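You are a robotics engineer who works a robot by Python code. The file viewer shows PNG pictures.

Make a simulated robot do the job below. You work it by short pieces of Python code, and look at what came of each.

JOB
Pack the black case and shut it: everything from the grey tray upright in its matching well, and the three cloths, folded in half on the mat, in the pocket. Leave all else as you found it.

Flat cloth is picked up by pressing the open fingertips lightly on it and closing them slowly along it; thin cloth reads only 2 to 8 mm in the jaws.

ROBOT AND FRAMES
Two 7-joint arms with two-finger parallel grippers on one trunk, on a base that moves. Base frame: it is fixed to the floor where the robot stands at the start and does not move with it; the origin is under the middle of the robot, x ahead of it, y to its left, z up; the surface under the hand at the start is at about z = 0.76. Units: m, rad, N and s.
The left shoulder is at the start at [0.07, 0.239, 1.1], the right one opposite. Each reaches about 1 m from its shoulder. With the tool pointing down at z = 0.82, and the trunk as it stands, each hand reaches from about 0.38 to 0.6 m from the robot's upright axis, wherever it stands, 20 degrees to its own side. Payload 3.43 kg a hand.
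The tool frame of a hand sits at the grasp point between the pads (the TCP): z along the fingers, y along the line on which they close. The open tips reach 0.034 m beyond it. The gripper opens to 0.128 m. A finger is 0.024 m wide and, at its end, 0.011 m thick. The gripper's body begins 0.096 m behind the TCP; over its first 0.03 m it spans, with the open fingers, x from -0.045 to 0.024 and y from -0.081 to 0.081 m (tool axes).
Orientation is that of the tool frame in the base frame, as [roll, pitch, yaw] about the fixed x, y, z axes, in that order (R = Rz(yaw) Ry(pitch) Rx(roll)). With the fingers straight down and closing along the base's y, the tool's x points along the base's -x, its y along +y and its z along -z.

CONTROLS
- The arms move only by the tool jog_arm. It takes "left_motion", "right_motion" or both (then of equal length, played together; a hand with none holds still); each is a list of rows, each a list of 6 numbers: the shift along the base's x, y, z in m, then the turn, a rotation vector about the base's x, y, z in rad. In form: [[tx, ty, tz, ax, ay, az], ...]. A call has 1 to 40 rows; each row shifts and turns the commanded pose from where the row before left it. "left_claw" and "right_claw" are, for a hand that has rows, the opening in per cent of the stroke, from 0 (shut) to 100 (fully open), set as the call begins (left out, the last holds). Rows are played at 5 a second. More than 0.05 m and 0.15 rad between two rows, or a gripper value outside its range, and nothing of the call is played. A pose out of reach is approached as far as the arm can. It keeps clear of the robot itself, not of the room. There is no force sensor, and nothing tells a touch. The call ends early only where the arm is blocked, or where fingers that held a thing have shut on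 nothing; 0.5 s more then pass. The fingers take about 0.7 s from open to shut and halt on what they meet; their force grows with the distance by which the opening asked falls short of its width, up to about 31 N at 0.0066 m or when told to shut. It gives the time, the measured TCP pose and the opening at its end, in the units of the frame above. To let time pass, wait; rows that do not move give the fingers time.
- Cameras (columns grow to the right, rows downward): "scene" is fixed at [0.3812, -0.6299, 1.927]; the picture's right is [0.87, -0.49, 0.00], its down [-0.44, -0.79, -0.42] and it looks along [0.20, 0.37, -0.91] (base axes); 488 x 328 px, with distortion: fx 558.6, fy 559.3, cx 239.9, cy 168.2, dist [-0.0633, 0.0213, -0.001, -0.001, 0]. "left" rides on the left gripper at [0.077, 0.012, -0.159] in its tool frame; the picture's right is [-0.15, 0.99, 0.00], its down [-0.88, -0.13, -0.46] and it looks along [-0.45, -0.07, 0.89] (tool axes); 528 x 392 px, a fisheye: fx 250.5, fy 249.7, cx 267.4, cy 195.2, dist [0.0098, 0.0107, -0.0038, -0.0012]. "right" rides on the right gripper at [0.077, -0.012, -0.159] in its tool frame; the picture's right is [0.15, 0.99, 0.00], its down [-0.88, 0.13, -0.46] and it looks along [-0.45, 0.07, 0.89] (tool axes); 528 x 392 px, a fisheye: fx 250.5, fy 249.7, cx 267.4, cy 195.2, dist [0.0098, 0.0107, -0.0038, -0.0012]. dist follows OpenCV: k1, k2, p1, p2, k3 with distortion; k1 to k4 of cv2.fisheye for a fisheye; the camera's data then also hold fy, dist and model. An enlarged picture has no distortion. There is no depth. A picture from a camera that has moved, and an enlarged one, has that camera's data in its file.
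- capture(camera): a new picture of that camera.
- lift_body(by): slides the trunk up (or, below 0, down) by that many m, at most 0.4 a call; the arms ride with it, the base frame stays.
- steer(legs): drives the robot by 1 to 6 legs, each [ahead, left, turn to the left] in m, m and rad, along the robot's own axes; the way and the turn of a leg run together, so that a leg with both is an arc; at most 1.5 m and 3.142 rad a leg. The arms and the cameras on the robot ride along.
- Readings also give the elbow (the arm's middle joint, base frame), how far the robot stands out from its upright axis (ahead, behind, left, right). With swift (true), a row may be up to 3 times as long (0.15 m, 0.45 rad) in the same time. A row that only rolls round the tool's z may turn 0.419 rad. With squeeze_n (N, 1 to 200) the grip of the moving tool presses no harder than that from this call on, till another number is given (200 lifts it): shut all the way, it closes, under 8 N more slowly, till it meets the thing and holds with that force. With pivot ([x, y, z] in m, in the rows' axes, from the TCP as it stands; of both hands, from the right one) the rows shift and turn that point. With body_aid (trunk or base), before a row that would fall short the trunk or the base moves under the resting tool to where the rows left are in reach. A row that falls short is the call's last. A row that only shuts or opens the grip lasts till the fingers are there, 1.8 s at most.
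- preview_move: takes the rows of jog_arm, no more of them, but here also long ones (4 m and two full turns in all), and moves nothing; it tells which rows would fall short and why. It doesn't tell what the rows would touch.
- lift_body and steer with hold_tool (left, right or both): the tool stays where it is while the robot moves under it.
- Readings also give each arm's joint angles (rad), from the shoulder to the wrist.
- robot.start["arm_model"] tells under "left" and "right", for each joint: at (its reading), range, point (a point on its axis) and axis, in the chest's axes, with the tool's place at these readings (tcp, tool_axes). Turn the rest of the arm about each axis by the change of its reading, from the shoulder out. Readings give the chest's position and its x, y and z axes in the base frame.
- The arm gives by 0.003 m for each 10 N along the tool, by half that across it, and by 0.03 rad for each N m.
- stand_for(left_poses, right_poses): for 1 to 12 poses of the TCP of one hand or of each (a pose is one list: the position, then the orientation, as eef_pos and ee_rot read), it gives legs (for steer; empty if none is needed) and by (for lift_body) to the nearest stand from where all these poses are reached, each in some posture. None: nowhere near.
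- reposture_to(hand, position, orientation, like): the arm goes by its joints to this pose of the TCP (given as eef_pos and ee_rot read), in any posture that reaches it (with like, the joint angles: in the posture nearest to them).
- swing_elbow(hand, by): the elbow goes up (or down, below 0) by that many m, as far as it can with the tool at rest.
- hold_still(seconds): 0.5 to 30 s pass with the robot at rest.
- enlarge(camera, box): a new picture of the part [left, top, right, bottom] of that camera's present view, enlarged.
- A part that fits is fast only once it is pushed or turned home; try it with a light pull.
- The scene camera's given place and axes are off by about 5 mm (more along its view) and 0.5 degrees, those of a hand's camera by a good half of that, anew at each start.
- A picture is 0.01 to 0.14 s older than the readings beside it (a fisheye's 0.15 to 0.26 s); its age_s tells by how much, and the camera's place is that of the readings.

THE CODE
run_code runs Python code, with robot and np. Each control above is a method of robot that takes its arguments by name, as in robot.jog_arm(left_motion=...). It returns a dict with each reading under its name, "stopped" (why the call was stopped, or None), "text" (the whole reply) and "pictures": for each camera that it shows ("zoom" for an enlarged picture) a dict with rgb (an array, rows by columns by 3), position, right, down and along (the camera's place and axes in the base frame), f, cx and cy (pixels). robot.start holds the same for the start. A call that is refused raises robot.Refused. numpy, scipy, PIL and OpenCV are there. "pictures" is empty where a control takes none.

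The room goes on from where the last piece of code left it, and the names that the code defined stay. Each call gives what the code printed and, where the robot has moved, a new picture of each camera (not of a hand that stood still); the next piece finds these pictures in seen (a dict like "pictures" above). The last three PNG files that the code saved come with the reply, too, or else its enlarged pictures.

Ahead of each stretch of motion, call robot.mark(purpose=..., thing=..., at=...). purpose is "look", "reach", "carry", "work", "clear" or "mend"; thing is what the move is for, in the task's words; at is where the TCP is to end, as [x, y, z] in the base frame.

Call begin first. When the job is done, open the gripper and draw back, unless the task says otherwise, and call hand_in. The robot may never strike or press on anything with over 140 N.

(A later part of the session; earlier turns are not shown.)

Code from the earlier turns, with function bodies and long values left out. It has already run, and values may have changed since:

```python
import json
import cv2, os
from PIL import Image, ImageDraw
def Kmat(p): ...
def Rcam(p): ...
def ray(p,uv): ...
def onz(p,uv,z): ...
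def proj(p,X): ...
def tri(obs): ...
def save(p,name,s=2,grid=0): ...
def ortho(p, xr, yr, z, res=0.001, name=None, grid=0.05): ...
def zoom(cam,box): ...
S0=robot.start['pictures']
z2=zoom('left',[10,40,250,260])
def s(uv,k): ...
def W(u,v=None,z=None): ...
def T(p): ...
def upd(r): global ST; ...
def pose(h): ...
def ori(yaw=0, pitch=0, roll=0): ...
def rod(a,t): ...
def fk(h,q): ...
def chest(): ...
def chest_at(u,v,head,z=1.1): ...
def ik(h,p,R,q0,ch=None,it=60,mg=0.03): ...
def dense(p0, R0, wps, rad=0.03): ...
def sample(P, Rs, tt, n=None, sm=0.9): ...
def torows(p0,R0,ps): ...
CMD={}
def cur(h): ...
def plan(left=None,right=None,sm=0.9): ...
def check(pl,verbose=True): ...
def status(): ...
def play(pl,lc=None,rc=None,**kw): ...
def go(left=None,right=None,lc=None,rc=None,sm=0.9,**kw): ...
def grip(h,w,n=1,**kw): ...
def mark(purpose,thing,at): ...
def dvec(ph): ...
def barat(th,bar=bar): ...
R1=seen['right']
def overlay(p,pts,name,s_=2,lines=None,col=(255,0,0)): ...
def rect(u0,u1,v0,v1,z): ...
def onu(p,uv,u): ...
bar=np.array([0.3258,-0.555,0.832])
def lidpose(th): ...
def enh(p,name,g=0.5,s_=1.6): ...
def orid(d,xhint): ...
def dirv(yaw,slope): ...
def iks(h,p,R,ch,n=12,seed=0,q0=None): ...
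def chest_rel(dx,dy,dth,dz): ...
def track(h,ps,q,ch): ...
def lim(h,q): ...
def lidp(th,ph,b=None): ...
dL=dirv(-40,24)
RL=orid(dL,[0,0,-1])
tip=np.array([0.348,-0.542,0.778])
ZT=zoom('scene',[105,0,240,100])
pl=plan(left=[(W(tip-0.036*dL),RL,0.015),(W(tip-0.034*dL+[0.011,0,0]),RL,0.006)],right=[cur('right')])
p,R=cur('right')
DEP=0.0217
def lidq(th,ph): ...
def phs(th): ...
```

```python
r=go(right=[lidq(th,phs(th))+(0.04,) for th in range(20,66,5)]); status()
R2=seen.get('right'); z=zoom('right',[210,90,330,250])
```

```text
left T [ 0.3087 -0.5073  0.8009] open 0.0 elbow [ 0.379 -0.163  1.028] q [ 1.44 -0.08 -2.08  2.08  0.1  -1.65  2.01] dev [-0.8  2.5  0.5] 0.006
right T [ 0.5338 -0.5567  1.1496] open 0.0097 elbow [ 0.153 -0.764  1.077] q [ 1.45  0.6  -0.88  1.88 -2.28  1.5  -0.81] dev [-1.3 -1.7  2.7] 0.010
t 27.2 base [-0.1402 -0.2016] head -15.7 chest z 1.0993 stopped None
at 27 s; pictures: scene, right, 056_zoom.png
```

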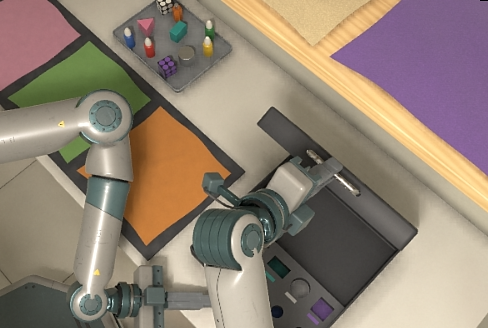

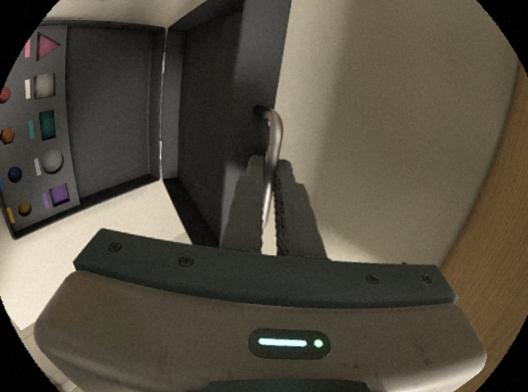

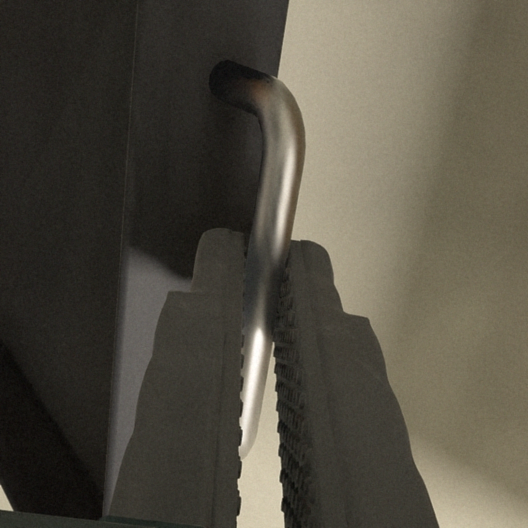

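```python
R2=seen['right']; z10=zoom('right',[0,0,240,260])
print(onu(R2,[(492,120),(481,200),(452,265)],0.845))
print(T(onz(R2,[(165,30),(161,178)],0.805)))
save(z10,'a.png',1.7,50); save(R2,'b.png',2,50)
```

```text
[[ 0.845  -0.4501  1.3727]
 [ 0.845  -0.5854  1.4061]
 [ 0.845  -0.7277  1.4178]]
[[ 0.6907 -0.4039  0.805 ]
 [ 0.6925 -0.7109  0.805 ]]
at 27 s; pictures: a.png, b.png
```

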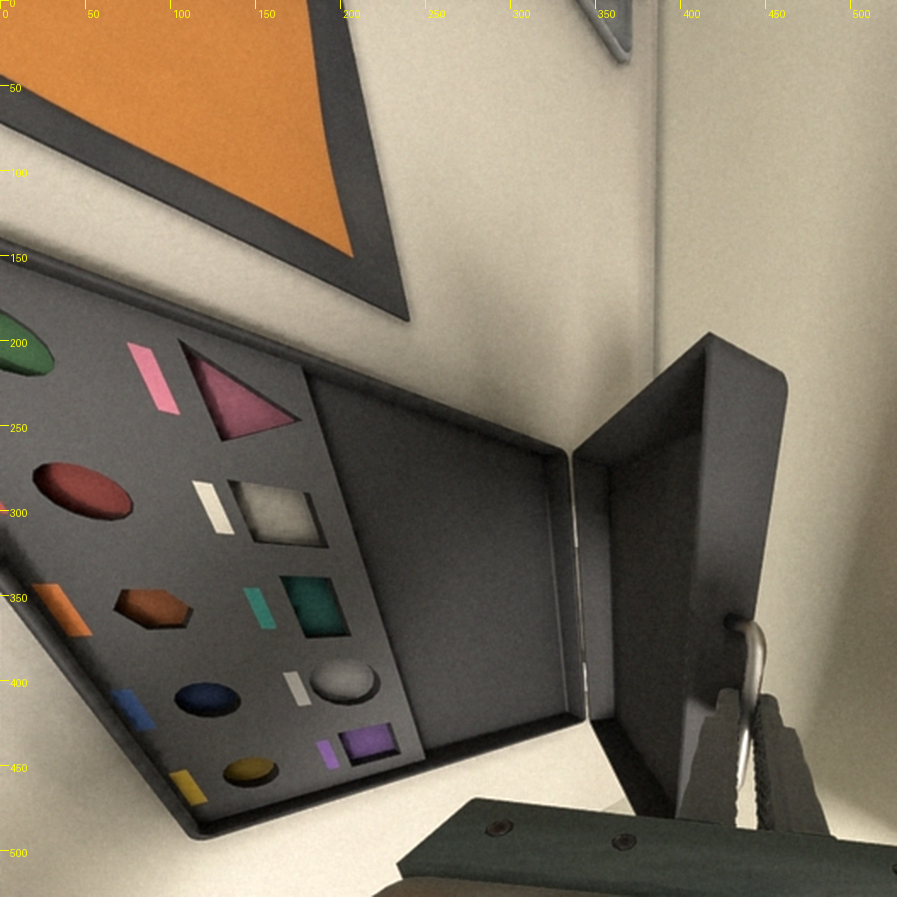

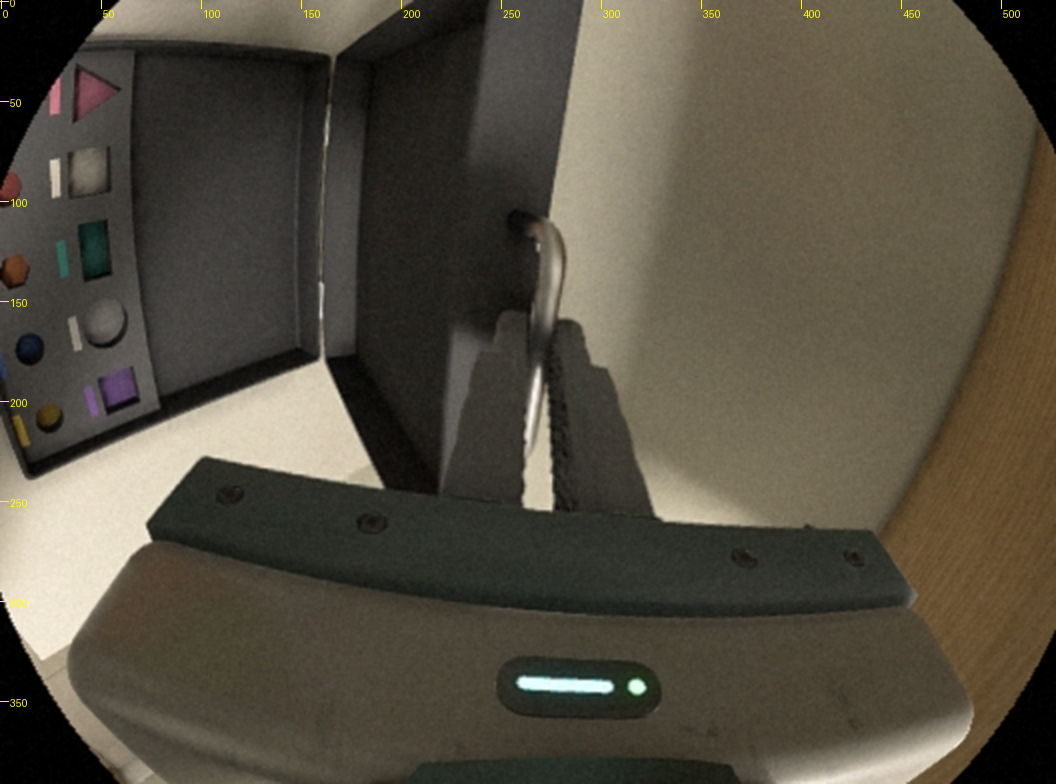

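```python
print(onu(R2,[(517,70),(495,185),(445,260)],0.845))
L2=robot.capture(camera='left')['pictures']['left']
za=zoom('left',[160,90,470,270])
ls=[rect(0.361,0.677,-0.714,-0.400,z) for z in(0.762,0.804)]
overlay(L2,None,'a.png',2,ls); overlay(z10,None,'b.png',1.6,ls+[rect(0.361,0.677,-0.714,-0.400,0.804)+W(0.012,0,0)])
zs=zoom('scene',[230,90,430,328]); overlay(zs,None,'c.png',2,ls)
```

```text
[[ 0.845  -0.3516  1.3974]
 [ 0.845  -0.5506  1.4198]
 [ 0.845  -0.7233  1.3982]]
at 27 s; pictures: a.png, b.png, c.png
```

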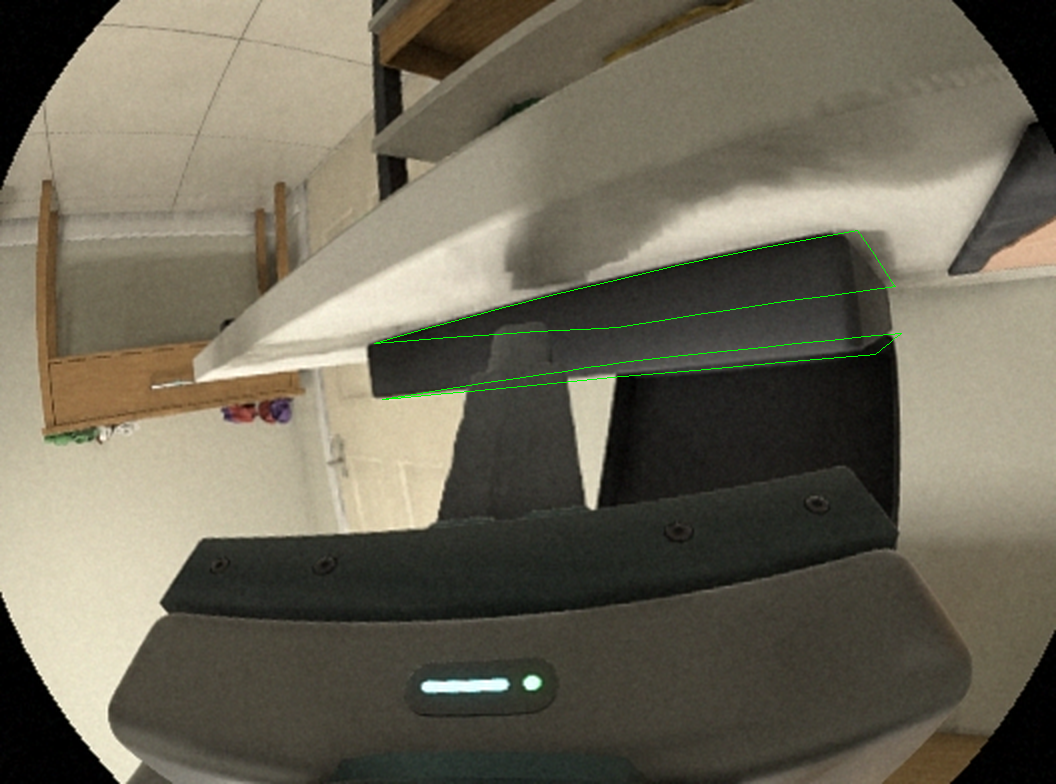

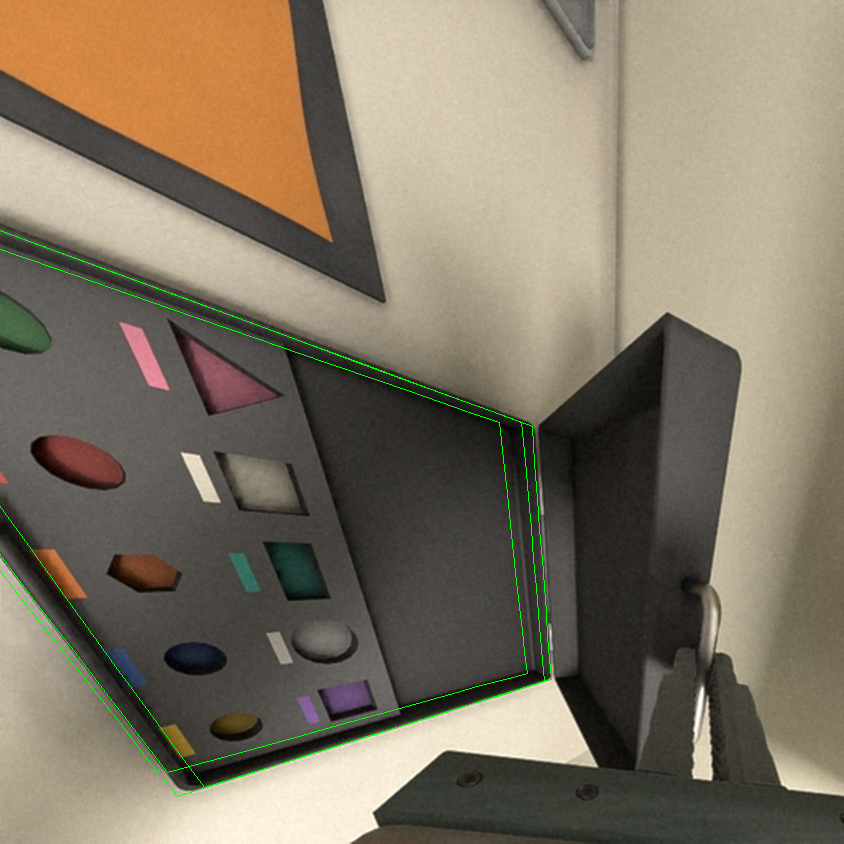

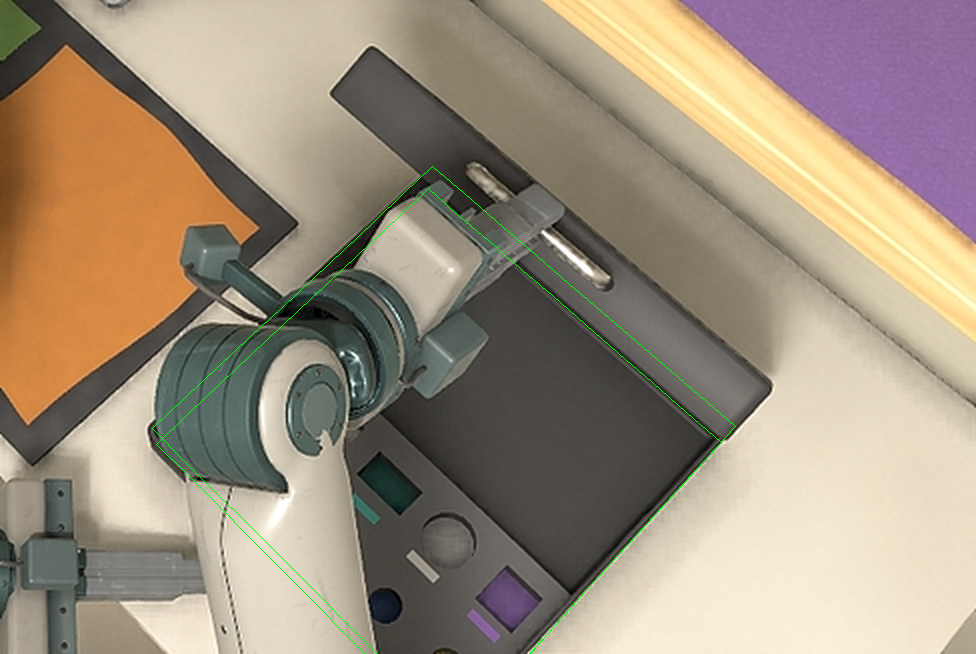

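```python
hinge=np.array([0.683,-0.555,0.805]); bar=np.array([0.3262,-0.555,0.832])
def phs(th): return 58.6+(th-65)/34*8
r=go(right=[lidq(th,phs(th))+(v,) for th,v in((70,.04),(75,.04),(80,.04),(85,.04),(90,.03),(94,.02),(98,.015))]); status()
L2=robot.capture(camera='left')['pictures']['left']
overlay(L2,None,'a.png',2,ls)
```

```text
left T [ 0.3086 -0.5074  0.8008] open 0.0 elbow [ 0.378 -0.163  1.028] q [ 1.44 -0.08 -2.08  2.08  0.1  -1.65  2.01] dev [-0.9  2.3  0.4] 0.006
right T [ 0.7389 -0.558   1.1662] open 0.0097 elbow [ 0.238 -0.657  1.104] q [ 1.54  0.29 -0.95  1.12 -2.4   1.03 -1.09] dev [-0.6 -3.   2.9] 0.014
t 29.4 base [-0.1402 -0.2016] head -15.7 chest z 1.0993 stopped None
at 29 s; pictures: scene, right, a.png
```

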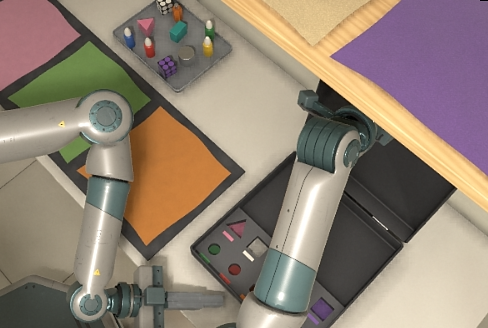

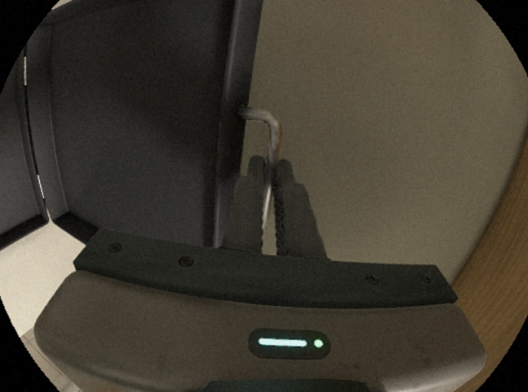

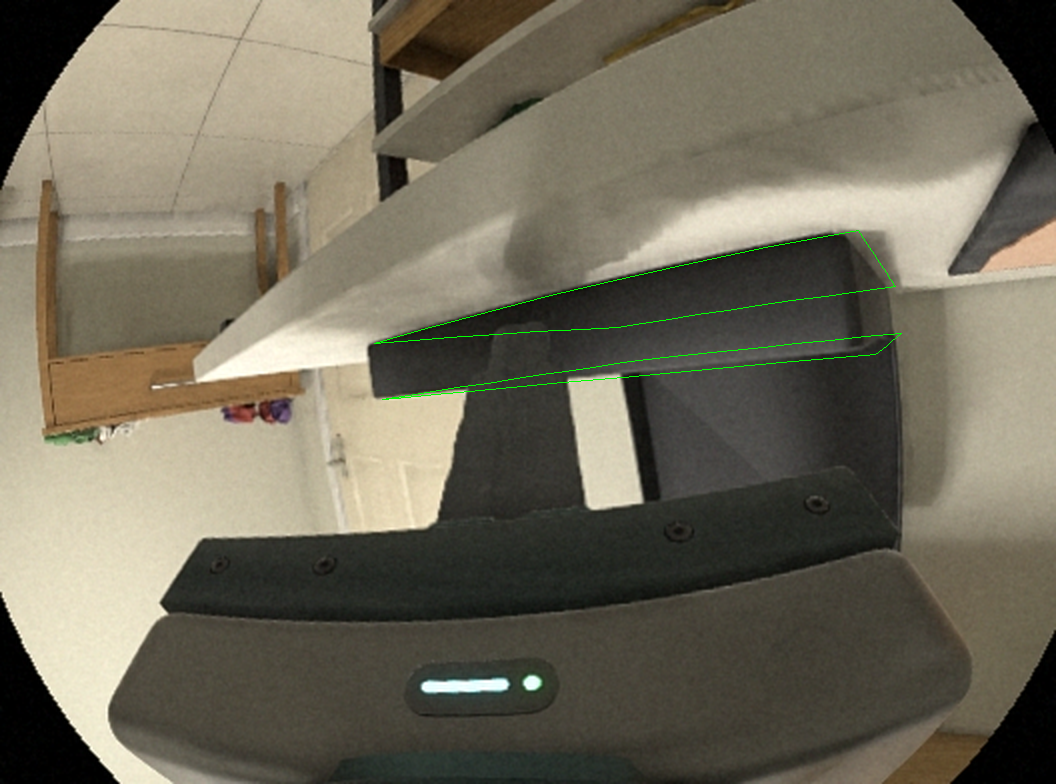

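```python
mark('clear','black case lid',pose('right')[0])
r=grip('right',0.02,n=3); status()
```

```text
left T [ 0.3088 -0.5068  0.801 ] open 0.0 elbow [ 0.378 -0.163  1.028] q [ 1.44 -0.08 -2.08  2.07  0.1  -1.65  2.01] dev [-0.8  2.9  0.6] 0.006
right T [ 0.7404 -0.5543  1.163 ] open 0.0202 elbow [ 0.238 -0.657  1.101] q [ 1.53  0.29 -0.95  1.13 -2.41  1.02 -1.09] dev [ 0.9  0.7 -0.3] 0.014
t 30.3 base [-0.1403 -0.2014] head -15.7 chest z 1.0993 stopped None
at 30 s; pictures: scene, right
```

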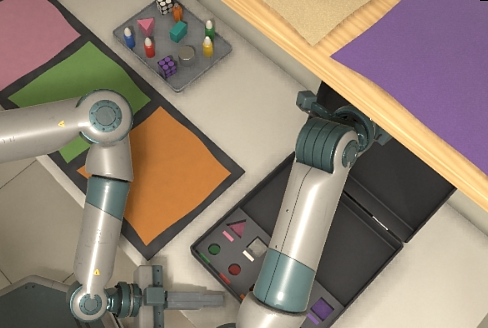

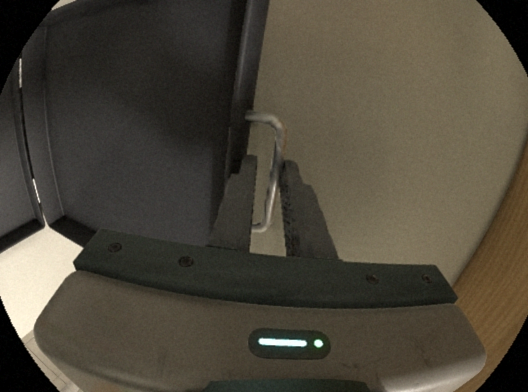

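```python
z=zoom('right',[210,90,330,250]); R3=robot.capture(camera='right')['pictures']['right']
b=barat(98,bar)
ls2=[W(np.array([barat(98,np.array([0.361,-0.506,0.832])),barat(98,np.array([0.3262,-0.506,0.832])),barat(98,np.array([0.3262,-0.604,0.832])),barat(98,np.array([0.361,-0.604,0.832]))]))]
overlay(z,None,'a.png',1.6,ls2)
```

```text
at 30 s; pictures: a.png
```

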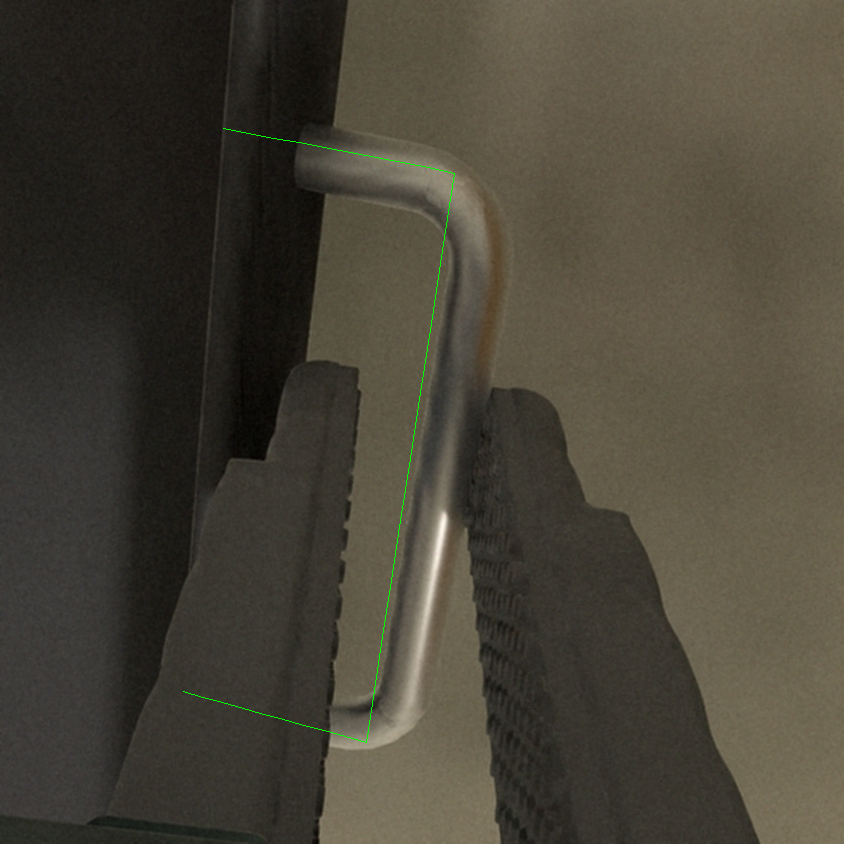

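```python
zu=zoom('left',[150,0,400,130]); save(zu,'a.png',1.7,50)
save(np.ascontiguousarray(R1['rgb'][0:260,60:220]),'b.png',4,20)
def onv(p,uv,v):
    d=T(ray(p,uv));o=T(p['position']);return o+d*((v-o[1])/d[:,1])[:,None]
print('foot tip',T(onz(R1,[(110,178),(150,171)],0.02)),T(onz(S0['right'],[(197,122),(201,138)],0.02)),T(onz(S0['right'],[(468,102),(467,117)],0.02)))
for v in(-0.88,-0.92): print(onv(L2,[(188,76),(187,14),(191,34),(190,100),(203,92),(98,190)],v))
```

```text
foot tip [[ 0.3221 -0.8977  0.02  ]
 [ 0.5001 -0.9039  0.02  ]] [[ 0.321  -0.9068  0.02  ]
 [ 0.4042 -0.9039  0.02  ]] [[0.3176 0.6022 0.02  ]
 [0.4078 0.6029 0.02  ]]
[[ 0.4768 -0.88    0.5108]
 [ 0.4801 -0.88    0.3102]
 [ 0.4912 -0.88    0.3783]
 [ 0.4781 -0.88    0.5753]
 [ 0.5174 -0.88    0.5493]
 [ 0.2522 -0.88    0.7643]]
[[ 0.5008 -0.92    0.4879]
 [ 0.5043 -0.92    0.2711]
 [ 0.5163 -0.92    0.3447]
 [ 0.5022 -0.92    0.5576]
 [ 0.5446 -0.92    0.5295]
 [ 0.258  -0.92    0.7619]]
at 30 s; pictures: a.png, b.png
```

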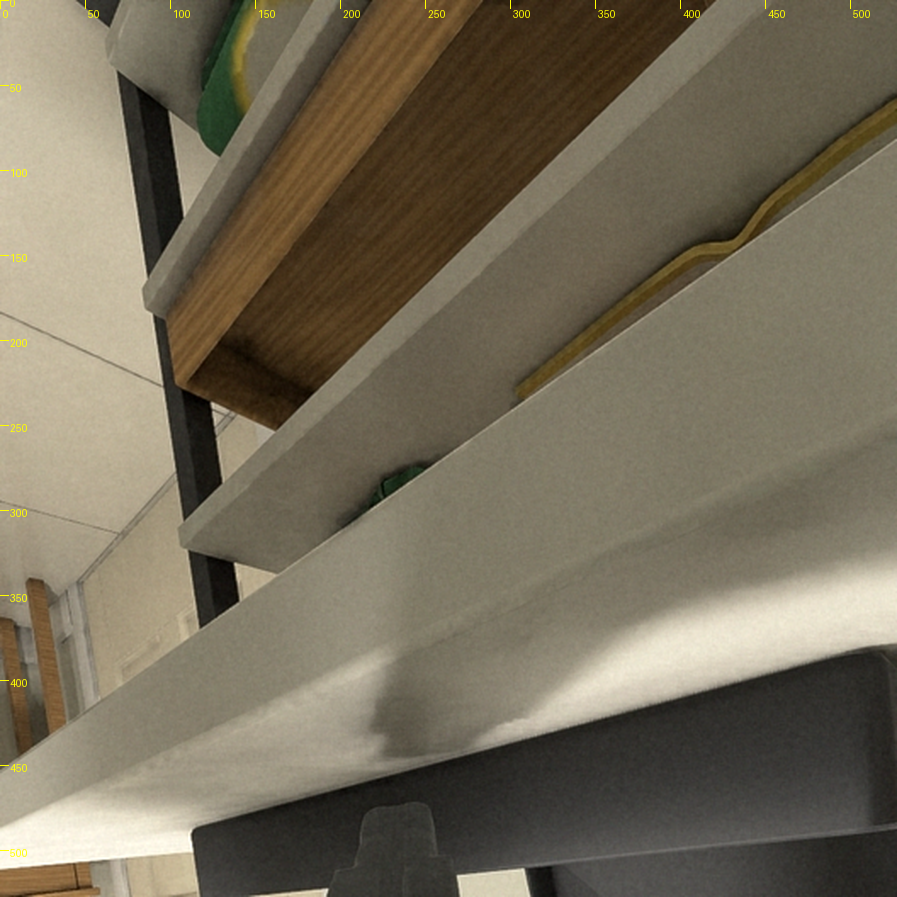

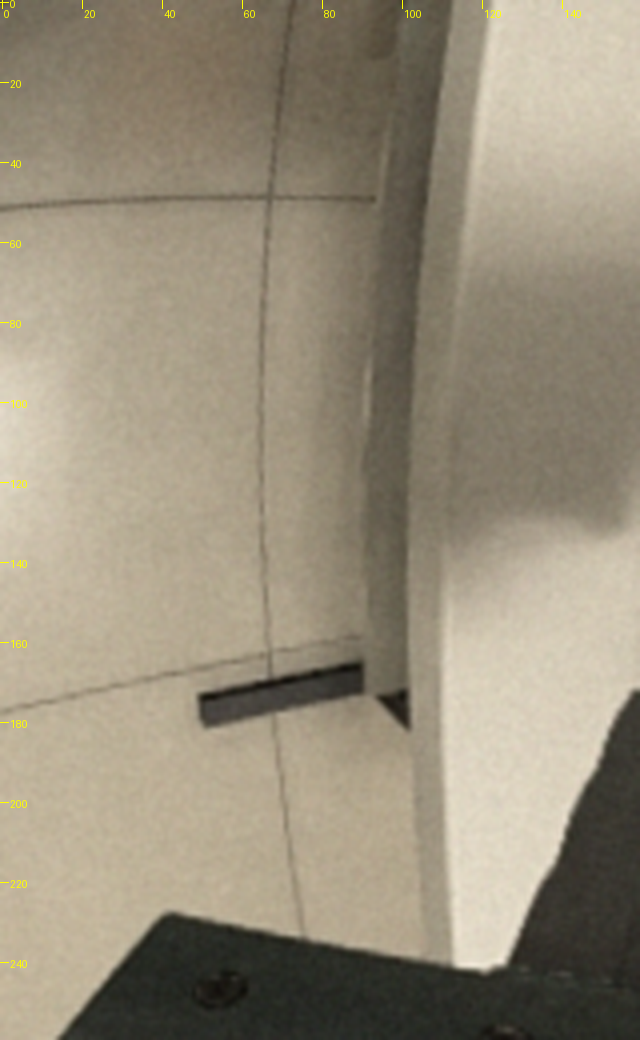

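```python
print(sorted(os.listdir('.'))[:20])
im=Image.open('003_zoom.png');print(im.info)
```

```text
['.link', '.mark', '.new', '.shown', 'a.png', 'b.png', 'c.png', 'now.json', 'pics', 'printed.txt']
Traceback (most recent call last):
  File "code32", line 3, in <module>
    im=Image.open('003_zoom.png');print(im.info)
FileNotFoundError: [Errno 2] No such file or directory: '003_zoom.png'
at 30 s; pictures: none, as the robot has not moved
```

```python
print(sorted(os.listdir('pics')))
im=Image.open('pics/003_zoom.png');print(im.info)
```

```text
['000_left.json', '000_left.png', '000_right.json', '000_right.png', '000_scene.json', '000_scene.png', '001_left.json', '001_left.png', '001_right.json', '001_right.png', '001_scene.json', '001_scene.png', '002_zoom.json', '002_zoom.png', '003_zoom.json', '003_zoom.png', '004_zoom.json', '004_zoom.png', '005_zoom.json', '005_zoom.png', '006_zoom.json', '006_zoom.png', '007_zoom.json', '007_zoom.png', '008_zoom.json', '008_zoom.png', '009_zoom.json', '009_zoom.png', '010_zoom.json', '010_zoom.png', '011_zoom.json', '011_zoom.png', '012_zoom.json', '012_zoom.png', '013_zoom.json', '013_zoom.png', '014_zoom.json', '014_zoom.png', '016_left.json', '016_left.png', '016_right.json', '016_right.png', '016_scene.json', '016_scene.png', '018_left.json', '018_left.png', '018_right.json', '018_right.png', '018_scene.json', '018_scene.png', '019_zoom.json', '019_zoom.png', '022_left.json', '022_left.png', '022_right.json', '022_right.png', '022_scene.json', '022_scene.png', '024_left.json', '024_left.png', '024_right.json', '024_right.png', '024_scene.json', '024_scene.png', '025_zoom.json', '025_zoom.png', '026_zoom.json', '026_zoom.png', '027_zoom.json', '027_zoom.png', '028_zoom.json', '028_zoom.png', '032_left.json', '032_left.png',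 '032_right.json', '032_right.png', '032_scene.json', '032_scene.png', '034_left.json', '034_left.png', '034_right.json', '034_right.png', '034_scene.json', '034_scene.png', '036_zoom.json', '036_zoom.png', '037_left.json', '037_left.png', '037_right.json', '037_right.png', '037_scene.json', '037_scene.png', '039_left.json', '039_left.png', '039_right.json', '039_right.png', '039_scene.json', '039_scene.png', '041_left.json', '041_left.png', '041_right.json', '041_right.png', '041_scene.json', '041_scene.png', '043_zoom.json', '043_zoom.png', '044_left.json', '044_left.png', '044_right.json', '044_right.png', '044_scene.json', '044_scene.png', '045_zoom.json', '045_zoom.png', '046_zoom.json', '046_zoom.png', '048_left.json', '048_left.png', '048_right.json', '048_right.png', '048_scene.json', '048_scene.png', '050_zoom.json', '050_zoom.png', '051_left.json', '051_left.png', '051_right.json', '051_right.png', '051_scene.json', '051_scene.png', '053_zoom.json', '053_zoom.png', '054_left.json', '054_left.png', '054_right.json', '054_right.png', '054_scene.json', '054_scene.png', '056_zoom.json', '056_zoom.png', '057_left.json', '057_left.png', '057_right.json', '057_right.png', '057_scene.json', '057_scene.png', '058_zoom.json', '058_zoom.png', '059_left.json', '059_left.png', '060_zoom.json', '060_zoom.png', '061_zoom.json', '061_zoom.png', '063_left.json', '063_left.png', '064_left.json', '064_left.png', '064_right.json', '064_right.png', '064_scene.json', '064_scene.png', '066_left.json', '066_left.png', '066_right.json', '066_right.png', '066_scene.json', '066_scene.png', '067_zoom.json', '067_zoom.png', '068_right.json', '068_right.png', '069_zoom.json', '069_zoom.png']
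{}
at 30 s; pictures: none, as the robot has not moved
```

```python
def load(n):
    d=json.load(open('pics/%s.json'%n));d={k:(np.array(v) if isinstance(v,list) else v) for k,v in d.items()};d['rgb']=np.array(Image.open('pics/%s.png'%n).convert('RGB'));return d
ZL0=load('003_zoom');print({k:v for k,v in ZL0.items() if k!='rgb'})
def crop(p,box,name,s_=3,grid=20):
    l,t,r_,b=box;im=Image.fromarray(p['rgb']).crop(box);im=im.resize((int(im.width*s_),int(im.height*s_)),Image.LANCZOS);d=ImageDraw.Draw(im,'RGBA')
    for x in range(-(-l//grid)*grid,r_,grid):
        X=(x-l+.5)*s_;d.line([(X,0),(X,im.height)],fill=(255,255,0,40));d.text((X+2,2),str(x),fill=(255,255,0))
    for y in range(-(-t//grid)*grid,b,grid):
        Y=(y-t+.5)*s_;d.line([(0,Y),(im.width,Y)],fill=(255,255,0,40));d.text((2,Y+2),str(y),fill=(255,255,0))
    im.save(name)
crop(ZL0,(30,140,370,450),'a.png',3)
crop(ZT,(40,0,450,310),'b.png',2.6)
```

```text
{'position': array([ 0.5429, -0.0944,  1.1755]), 'right': array([0.1438, 0.9896, 0.002 ]), 'down': array([ 0.8807, -0.1289,  0.4558]), 'along': array([ 0.4514, -0.0639, -0.8901]), 'f': 410.6, 'cx': -159.2, 'cy': 438.1, 'age_s': 0.17}
at 30 s; pictures: a.png, b.png
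```

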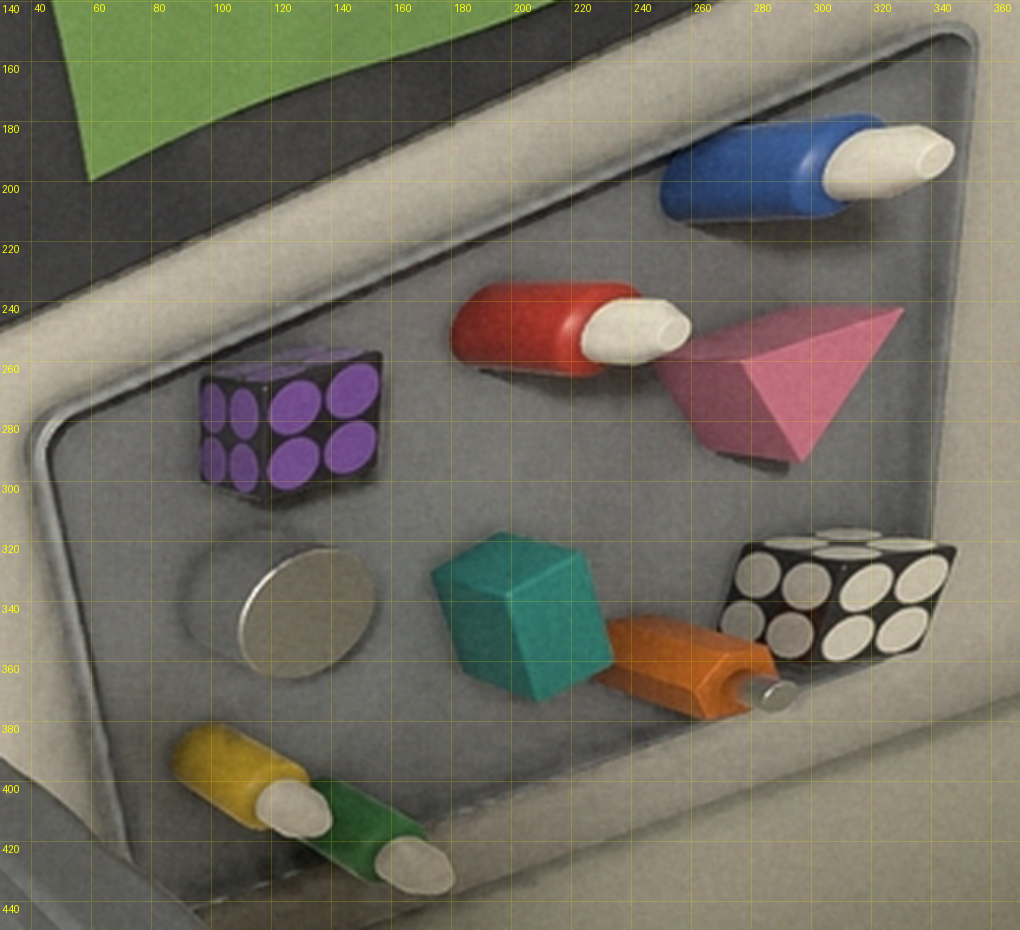

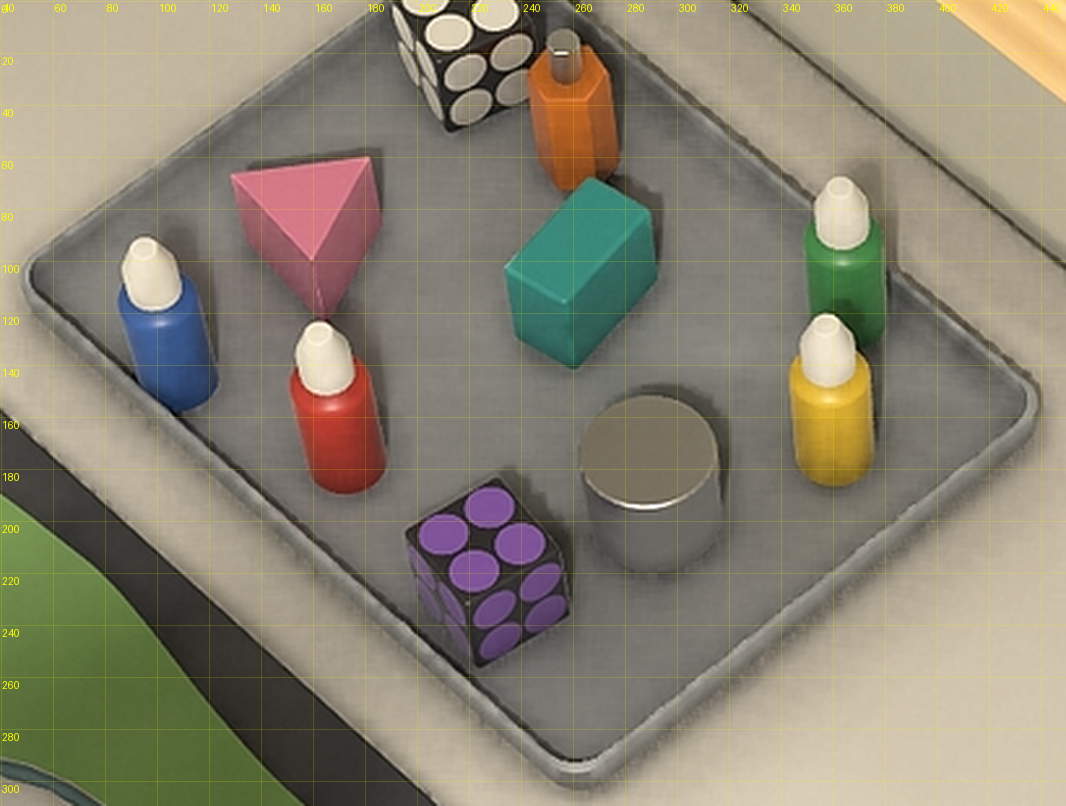

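```python
ca=lambda X,Y:((X+.5)/3+30-.5,(Y+.5)/3+140-.5); cb=lambda X,Y:((X+.5)/2.6+40-.5,(Y+.5)/2.6-.5)
C={'blue':((934,158),(143,249)),'red':((673,333),(318,333)),'yellow':((316,813),(826,326)),'green':((437,874),(840,188)),'orange':((778,695),(563,42)),'grey':((307,613),(649,451)),
'pink0':((743,360),(311,259)),'pink1':((904,308),(231,175)),'pink2':((801,461),(370,157)),
'teal0':((509,592),(566,302)),'teal1':((583,551),(505,266)),'teal2':((612,660),(592,177)),'teal3':((538,701),(651,211)),
'purple0':((266,381),(468,603)),'purple1':((383,352),(406,533)),'purple2':((378,468),(497,478)),'purple3':((267,502),(558,548)),
'white0':((844,568),(438,62)),'white0b':((743,545),(449,131)),'pink0b':((648,357),(322,322)),'teal0b':((431,574),(573,368)),'purple0b':((200,377),(480,667)),'trayNR':((45,440),(575,768)),'trayNL':((965,33),(31,273)),'gFR':((91,181),None)}
OBS={}
for k,(a,b) in C.items():
    if b is None: continue
    OBS[k]=[(ZL0,ca(*a)),(ZT,cb(*b))]
    X,e=tri(OBS[k]);print(k,T(X).round(4),np.round(e,4))
print('white',T(onz(ZL0,[ca(844,568),ca(957,548),ca(920,650),ca(812,668)],0.808)))
wl={'pink':(236,400),'white':(279,514),'teal':(315,606),'grey':(345,681),'purple':(370,743),'red':(82,491),'orange':(154,608),'blue':(208,699),'yellow':(250,772)}
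for k,p in wl.items(): print(k,T(onz(z10,s(p,1.7),0.79)).round(3))
```

```text
blue [0.6398 0.1452 0.7836] [0.0017 0.0017]
red [0.6675 0.1007 0.7591] [0.0027 0.0027]
yellow [ 0.7309 -0.0632  0.8481] [0.0018 0.0018]
green [ 0.7704 -0.0284  0.843 ] [0.0026 0.0026]
orange [0.7624 0.0811 0.8238] [0.0038 0.0038]
grey [ 0.6558 -0.0732  0.8725] [0.001 0.001]
pink0 [0.6894 0.1305 0.7485] [0.0032 0.0032]
pink1 [0.6886 0.1654 0.7592] [0.0031 0.0031]
pink2 [0.7177 0.1281 0.7731] [0.0038 0.0038]
teal0 [0.6941 0.005  0.8303] [0.0033 0.0033]
teal1 [0.7033 0.0439 0.8049] [0.0043 0.0043]
teal2 [0.74   0.0464 0.8108] [0.0035 0.0035]
teal3 [0.7365 0.0159 0.824 ] [0.0033 0.0033]
purple0 [ 0.6042 -0.0557  0.838 ] [0.0035 0.0035]
purple1 [0.6843 0.1044 0.6283] [0.0035 0.0035]
purple2 [ 0.5181 -0.2087  1.125 ] [0.0008 0.0008]
purple3 [ 0.5977 -0.1102  0.9279] [0.0023 0.0023]
white0 [0.7471 0.1248 0.7935] [0.0044 0.0044]
white0b [0.7494 0.129  0.7562] [0.0046 0.0046]
pink0b [0.7051 0.1586 0.6787] [0.0039 0.0039]
teal0b [ 0.6677 -0.03    0.8551] [0.0036 0.0036]
purple0b [ 0.6067 -0.0526  0.8014] [0.0044 0.0044]
trayNR [ 0.602  -0.0994  0.8084] [0.0052 0.0052]
trayNL [0.6267 0.1994 0.7344] [0.0006 0.0006]
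white [[0.7404 0.1077 0.808 ]
 [0.7476 0.1376 0.808 ]
 [0.7778 0.1305 0.808 ]
 [0.7706 0.1007 0.808 ]]
pink [ 0.472 -0.432  0.79 ]
white [ 0.471 -0.493  0.79 ]
teal [ 0.471 -0.554  0.79 ]
grey [ 0.471 -0.615  0.79 ]
purple [ 0.471 -0.676  0.79 ]
red [ 0.403 -0.494  0.79 ]
orange [ 0.403 -0.554  0.79 ]
blue [ 0.403 -0.615  0.79 ]
yellow [ 0.402 -0.676  0.79 ]
at 30 s; pictures: none, as the robot has not moved
```

```python
def height(p,foot,top,z0=0.765):
    F=onz(p,foot,z0);d=ray(p,top)[0];o=np.array(p['position']);t=((F[:2]-o[:2])@d[:2])/(d[:2]@d[:2]);return T(F),(o+t*d)[2]
for k,(fa,ta,fb,tb) in {'purple':((200,377),(266,381),(480,667),(468,603)),'teal':((431,574),(509,592),(573,368),(566,302)),'pink':((648,357),(743,360),(322,322),(311,259)),'white':((743,545),(844,568),(449,131),(438,62)),
  'red':((500,322),(673,333),(346,459),(318,333)),'yellow':((212,760),(316,813),(835,453),(826,326)),'blue':((715,180),(934,158),(177,377),(143,249)),'grey':((245,597),(307,613),(655,516),(649,451))}.items():
    print(k,height(ZL0,ca(*fa),ca(*ta)),height(ZT,cb(*fb),cb(*tb)))
HZ={'blue':.835,'red':.835,'yellow':.835,'green':.835,'orange':.83,'grey':.798,'pink':.798,'teal':.80,'purple':.796,'white':.80}
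for k in OBS:
    kk=k.rstrip('0123')
    if kk in HZ: print(k,T(onz(*OBS[k][0],HZ[kk])),T(onz(*OBS[k][1],HZ[kk])))
```

```text
purple (array([ 0.6215, -0.0369,  0.765 ]), np.float64(0.7977160336893443)) (array([ 0.6163, -0.0288,  0.765 ]), np.float64(0.7973940382488032))
teal (array([0.7149, 0.0237, 0.765 ]), np.float64(0.7967792896380445)) (array([0.7083, 0.0318, 0.765 ]), np.float64(0.7962382043579075))
pink (array([0.6722, 0.0893, 0.765 ]), np.float64(0.7950916480323189)) (array([0.6659, 0.0986, 0.765 ]), np.float64(0.7944540090499845))
white (array([0.747 , 0.1177, 0.765 ]), np.float64(0.7976476533593015)) (array([0.7422, 0.1262, 0.765 ]), np.float64(0.7963611790536267))
red (array([0.6431, 0.0484, 0.765 ]), np.float64(0.8235853451632964)) (array([0.6375, 0.0551, 0.765 ]), np.float64(0.8248702944122512))
yellow (array([ 0.7525, -0.0521,  0.765 ]), np.float64(0.818903299018414)) (array([ 0.7428, -0.0472,  0.765 ]), np.float64(0.8254137944508111))
blue (array([0.6287, 0.107 , 0.765 ]), np.float64(0.8225366974470982)) (array([0.6213, 0.1142, 0.765 ]), np.float64(0.824753748403164))
grey (array([ 0.6974, -0.0335,  0.765 ]), np.float64(0.7952164620435128)) (array([ 0.6891, -0.0257,  0.765 ]), np.float64(0.7967528423392227))
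blue [0.6225 0.0953 0.835 ] [0.618  0.1061 0.835 ]
red [0.6386 0.0388 0.835 ] [0.634  0.0478 0.835 ]
yellow [ 0.7391 -0.0582  0.835 ] [ 0.7385 -0.0533  0.835 ]
green [ 0.7759 -0.0264  0.835 ] [ 0.7755 -0.0203  0.835 ]
orange [0.7591 0.0717 0.83  ] [0.7576 0.0804 0.83  ]
grey [ 0.6942 -0.0333  0.798 ] [ 0.6893 -0.0271  0.798 ]
pink0 [0.6699 0.0873 0.798 ] [0.6654 0.0955 0.798 ]
pink1 [0.6736 0.1277 0.798 ] [0.669  0.1364 0.798 ]
pink2 [0.7071 0.1036 0.798 ] [0.7031 0.1119 0.798 ]
teal0 [0.7118 0.0225 0.8   ] [0.7075 0.0287 0.8   ]
teal1 [0.7078 0.0433 0.8   ] [0.7036 0.0513 0.8   ]
teal2 [0.7479 0.0509 0.8   ] [0.7444 0.0576 0.8   ]
teal3 [0.7527 0.0292 0.8   ] [0.7482 0.0356 0.8   ]
purple0 [ 0.6209 -0.0352  0.796 ] [ 0.6172 -0.0282  0.796 ]
purple1 [ 0.6266 -0.004   0.796 ] [0.6207 0.0027 0.796 ]
purple2 [ 0.6591 -0.0082  0.796 ] [ 0.6523 -0.0015  0.796 ]
purple3 [ 0.6556 -0.0393  0.796 ] [ 0.6484 -0.0324  0.796 ]
white0 [0.7458 0.1152 0.8   ] [0.7409 0.1232 0.8   ]
at 30 s; pictures: none, as the robot has not moved
```

```python
print('column',[T(onz(z2,[(393,88),(488,70)],z)).round(3).tolist() for z in (0.15,0.3)], onz(z2,[(393,88),(488,70)],0.2))
picks={'blue':(0.624,0.108,0),'purple':(0.637,-0.018,-7),'pink':(0.681,0.11,25),'green':(0.78,-0.018,0),'white':(0.763,0.131,-13)}
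wells={'green':(0.40,-0.432,-20),'yellow':(0.40,-0.676,-40),'purple':(0.468,-0.676,-90),'pink':(0.468,-0.432,30)}
def scan(h,u,v,hd,z,q0):
    ch=chest_at(u,v,hd,z);q=q0;res=[]
    for k,(a,b,y) in list(picks.items())+list(wells.items()):
        for zz in(0.89,0.817):
            q,e,P=ik(h,W(a,b,zz),ori(y),q,ch,mg=0.08)
        res.append((k,e,q.copy(),T(P[3])))
    return res
for u,v,hd,z in [(0.08,-0.42,0,1.1),(0.08,-0.42,-16,1.1),(0.08,-0.45,-16,1.1),(0.08,-0.45,-16,1.2),(0.05,-0.45,-16,1.1),(0.05,-0.45,-25,1.1),(0.05,-0.48,-16,1.1),(0.02,-0.45,-25,1.15)]:
    res=scan('left',u,v,hd,z,[1.5,0.4,-1.5,1.4,1.5,-1.5,1.0])
    print((u,v,hd,z),'maxerr',round(max(r_[1] for r_ in res),3))
    for k,e,q,E in res:
        if k in('white','green','yellow','pink'):print('    ',k,round(e,3),q.round(2),E.round(2))
```

```text
column [[[-0.161, -0.1, 0.15], [-0.075, 0.168, 0.15]], [[-0.065, -0.121, 0.3], [0.008, 0.108, 0.3]]] [[-0.0947 -0.1383  0.2   ]
 [-0.0863  0.1292  0.2   ]]
(0.08, -0.42, 0, 1.1) maxerr 0.024
     pink 0.0 [ 1.44  1.14 -1.51  1.49  1.52 -1.51  0.79] [0.35 0.2  1.07]
     green 0.0 [ 1.46  0.8  -1.51  1.28  1.5  -1.54  0.48] [0.47 0.11 1.07]
     white 0.0 [ 1.46  0.93 -1.5   1.08  1.52 -1.52 -0.08] [0.43 0.15 1.07]
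     green 0.0 [ 1.44  0.17 -1.62  2.36  1.43 -1.61  1.85] [ 0.57 -0.14  1.04]
     yellow 0.024 [ 1.27 -0.32 -1.49  1.73  1.32 -1.77  1.35] [ 0.53 -0.34  0.99]
     pink 0.0 [ 1.32  0.23 -1.47  2.2   1.4  -1.75  2.46] [ 0.56 -0.11  1.  ]
(0.08, -0.42, -16, 1.1) maxerr 0.031
     pink 0.0 [ 1.42  1.58 -1.55  1.66  1.56 -1.45  0.8 ] [0.36 0.2  1.1 ]
     green 0.0 [ 1.41  1.25 -1.48  1.53  1.52 -1.51  0.55] [0.48 0.13 1.08]
     white 0.0 [ 1.4   1.39 -1.49  1.31  1.56 -1.48 -0.03] [0.43 0.16 1.08]
     green 0.031 [ 1.53  0.36 -1.72  2.43  1.49 -1.49  2.  ] [ 0.64 -0.2   1.08]
     yellow 0.0 [ 1.55 -0.12 -1.69  1.88  1.52 -1.47  1.58] [ 0.59 -0.4   1.09]
     pink 0.0 [ 1.55  0.51 -1.72  2.41  1.44 -1.48  2.71] [ 0.63 -0.14  1.09]
(0.08, -0.45, -16, 1.1) maxerr 0.048
     pink 0.0 [ 1.42  1.59 -1.55  1.59  1.57 -1.44  0.71] [0.35 0.17 1.1 ]
     green 0.0 [ 1.4   1.28 -1.48  1.48  1.53 -1.5   0.48] [0.47 0.11 1.08]
     white 0.0 [ 1.39  1.4  -1.48  1.23  1.57 -1.48 -0.12] [0.43 0.14 1.08]
     green 0.048 [ 1.57  0.43 -1.77  2.43  1.52 -1.45  1.93] [ 0.64 -0.2   1.09]
     yellow 0.0 [ 1.59 -0.06 -1.72  1.98  1.53 -1.43  1.62] [ 0.6  -0.41  1.1 ]
     pink 0.008 [ 1.61  0.57 -1.8   2.43  1.46 -1.41  2.67] [ 0.63 -0.14  1.11]
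(0.08, -0.45, -16, 1.2) maxerr 0.023
     pink 0.0 [ 1.27  1.53 -1.67  1.52  1.58 -1.18  0.71] [0.37 0.16 1.18]
     green 0.0 [ 1.29  1.24 -1.59  1.41  1.52 -1.28  0.46] [0.48 0.1  1.15]
     white 0.0 [ 1.26  1.34 -1.59  1.15  1.64 -1.24 -0.15] [0.44 0.12 1.16]
     green 0.023 [ 1.29  0.47 -1.86  2.43  1.14 -1.51  1.95] [ 0.62 -0.18  1.08]
     yellow 0.0 [ 1.34 -0.05 -1.78  1.91  1.29 -1.46  1.58] [ 0.59 -0.4   1.1 ]
     pink 0.0 [ 1.27  0.6  -1.75  2.38  1.15 -1.52  2.62] [ 0.61 -0.13  1.08]
(0.05, -0.45, -16, 1.1) maxerr 0.031
     pink 0.0 [ 1.42  1.52 -1.54  1.49  1.57 -1.45  0.68] [0.35 0.16 1.09]
     green 0.0 [ 1.41  1.21 -1.47  1.35  1.53 -1.51  0.42] [0.46 0.09 1.07]
     white 0.0 [ 1.4   1.31 -1.47  1.09  1.56 -1.49 -0.17] [0.43 0.12 1.08]
     green 0.031 [ 1.52  0.51 -1.71  2.43  1.49 -1.51  1.86] [ 0.6  -0.17  1.08]
     yellow 0.0 [ 1.54 -0.02 -1.68  1.93  1.51 -1.48  1.54] [ 0.58 -0.39  1.08]
     pink 0.0 [ 1.53  0.63 -1.7   2.39  1.45 -1.49  2.57] [ 0.59 -0.12  1.08]
(0.05, -0.45, -25, 1.1) maxerr 0.061
     pink 0.0 [ 1.43  1.76 -1.6   1.54  1.6  -1.41  0.65] [0.35 0.15 1.1 ]
     green 0.0 [ 1.38  1.46 -1.49  1.45  1.56 -1.47  0.43] [0.46 0.09 1.09]
     white 0.0 [ 1.37  1.56 -1.51  1.17  1.62 -1.45 -0.18] [0.43 0.11 1.09]
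     green 0.061 [ 1.6   0.63 -1.82  2.43  1.54 -1.42  1.88] [ 0.64 -0.21  1.1 ]
     yellow 0.0 [ 1.61  0.13 -1.75  2.05  1.53 -1.4   1.66] [ 0.61 -0.42  1.11]
     pink 0.02 [ 1.68  0.77 -1.89  2.43  1.48 -1.36  2.61] [ 0.63 -0.15  1.13]
(0.05, -0.48, -16, 1.1) maxerr 0.046
     pink 0.0 [ 1.41  1.53 -1.54  1.41  1.58 -1.45  0.6 ] [0.35 0.13 1.09]
     green 0.0 [ 1.41  1.23 -1.47  1.3   1.53 -1.51  0.35] [0.45 0.07 1.07]
     white 0.0 [ 1.4   1.3  -1.46  0.98  1.56 -1.5  -0.27] [0.43 0.08 1.08]
     green 0.046 [ 1.56  0.58 -1.76  2.43  1.51 -1.46  1.78] [ 0.6  -0.17  1.09]
     yellow 0.0 [ 1.57  0.04 -1.71  2.02  1.51 -1.45  1.57] [ 0.59 -0.4   1.1 ]
     pink 0.002 [ 1.58  0.71 -1.76  2.43  1.44 -1.45  2.54] [ 0.58 -0.12  1.1 ]
(0.02, -0.45, -25, 1.15) maxerr 0.034
     pink 0.0 [ 1.35  1.66 -1.65  1.41  1.64 -1.28  0.61] [0.36 0.13 1.15]
     green 0.0 [ 1.33  1.37 -1.54  1.3   1.58 -1.36  0.36] [0.46 0.07 1.12]
     white 0.0 [ 1.3   1.44 -1.56  0.99  1.68 -1.34 -0.26] [0.44 0.09 1.13]
     green 0.034 [ 1.42  0.72 -1.79  2.43  1.33 -1.46  1.82] [ 0.6  -0.17  1.09]
     yellow 0.0 [ 1.46  0.18 -1.73  1.98  1.4  -1.45  1.56] [ 0.59 -0.4   1.1 ]
     pink 0.0 [ 1.42  0.84 -1.74  2.4   1.3  -1.46  2.55] [ 0.59 -0.12  1.1 ]
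at 30 s; pictures: none, as the robot has not moved
```

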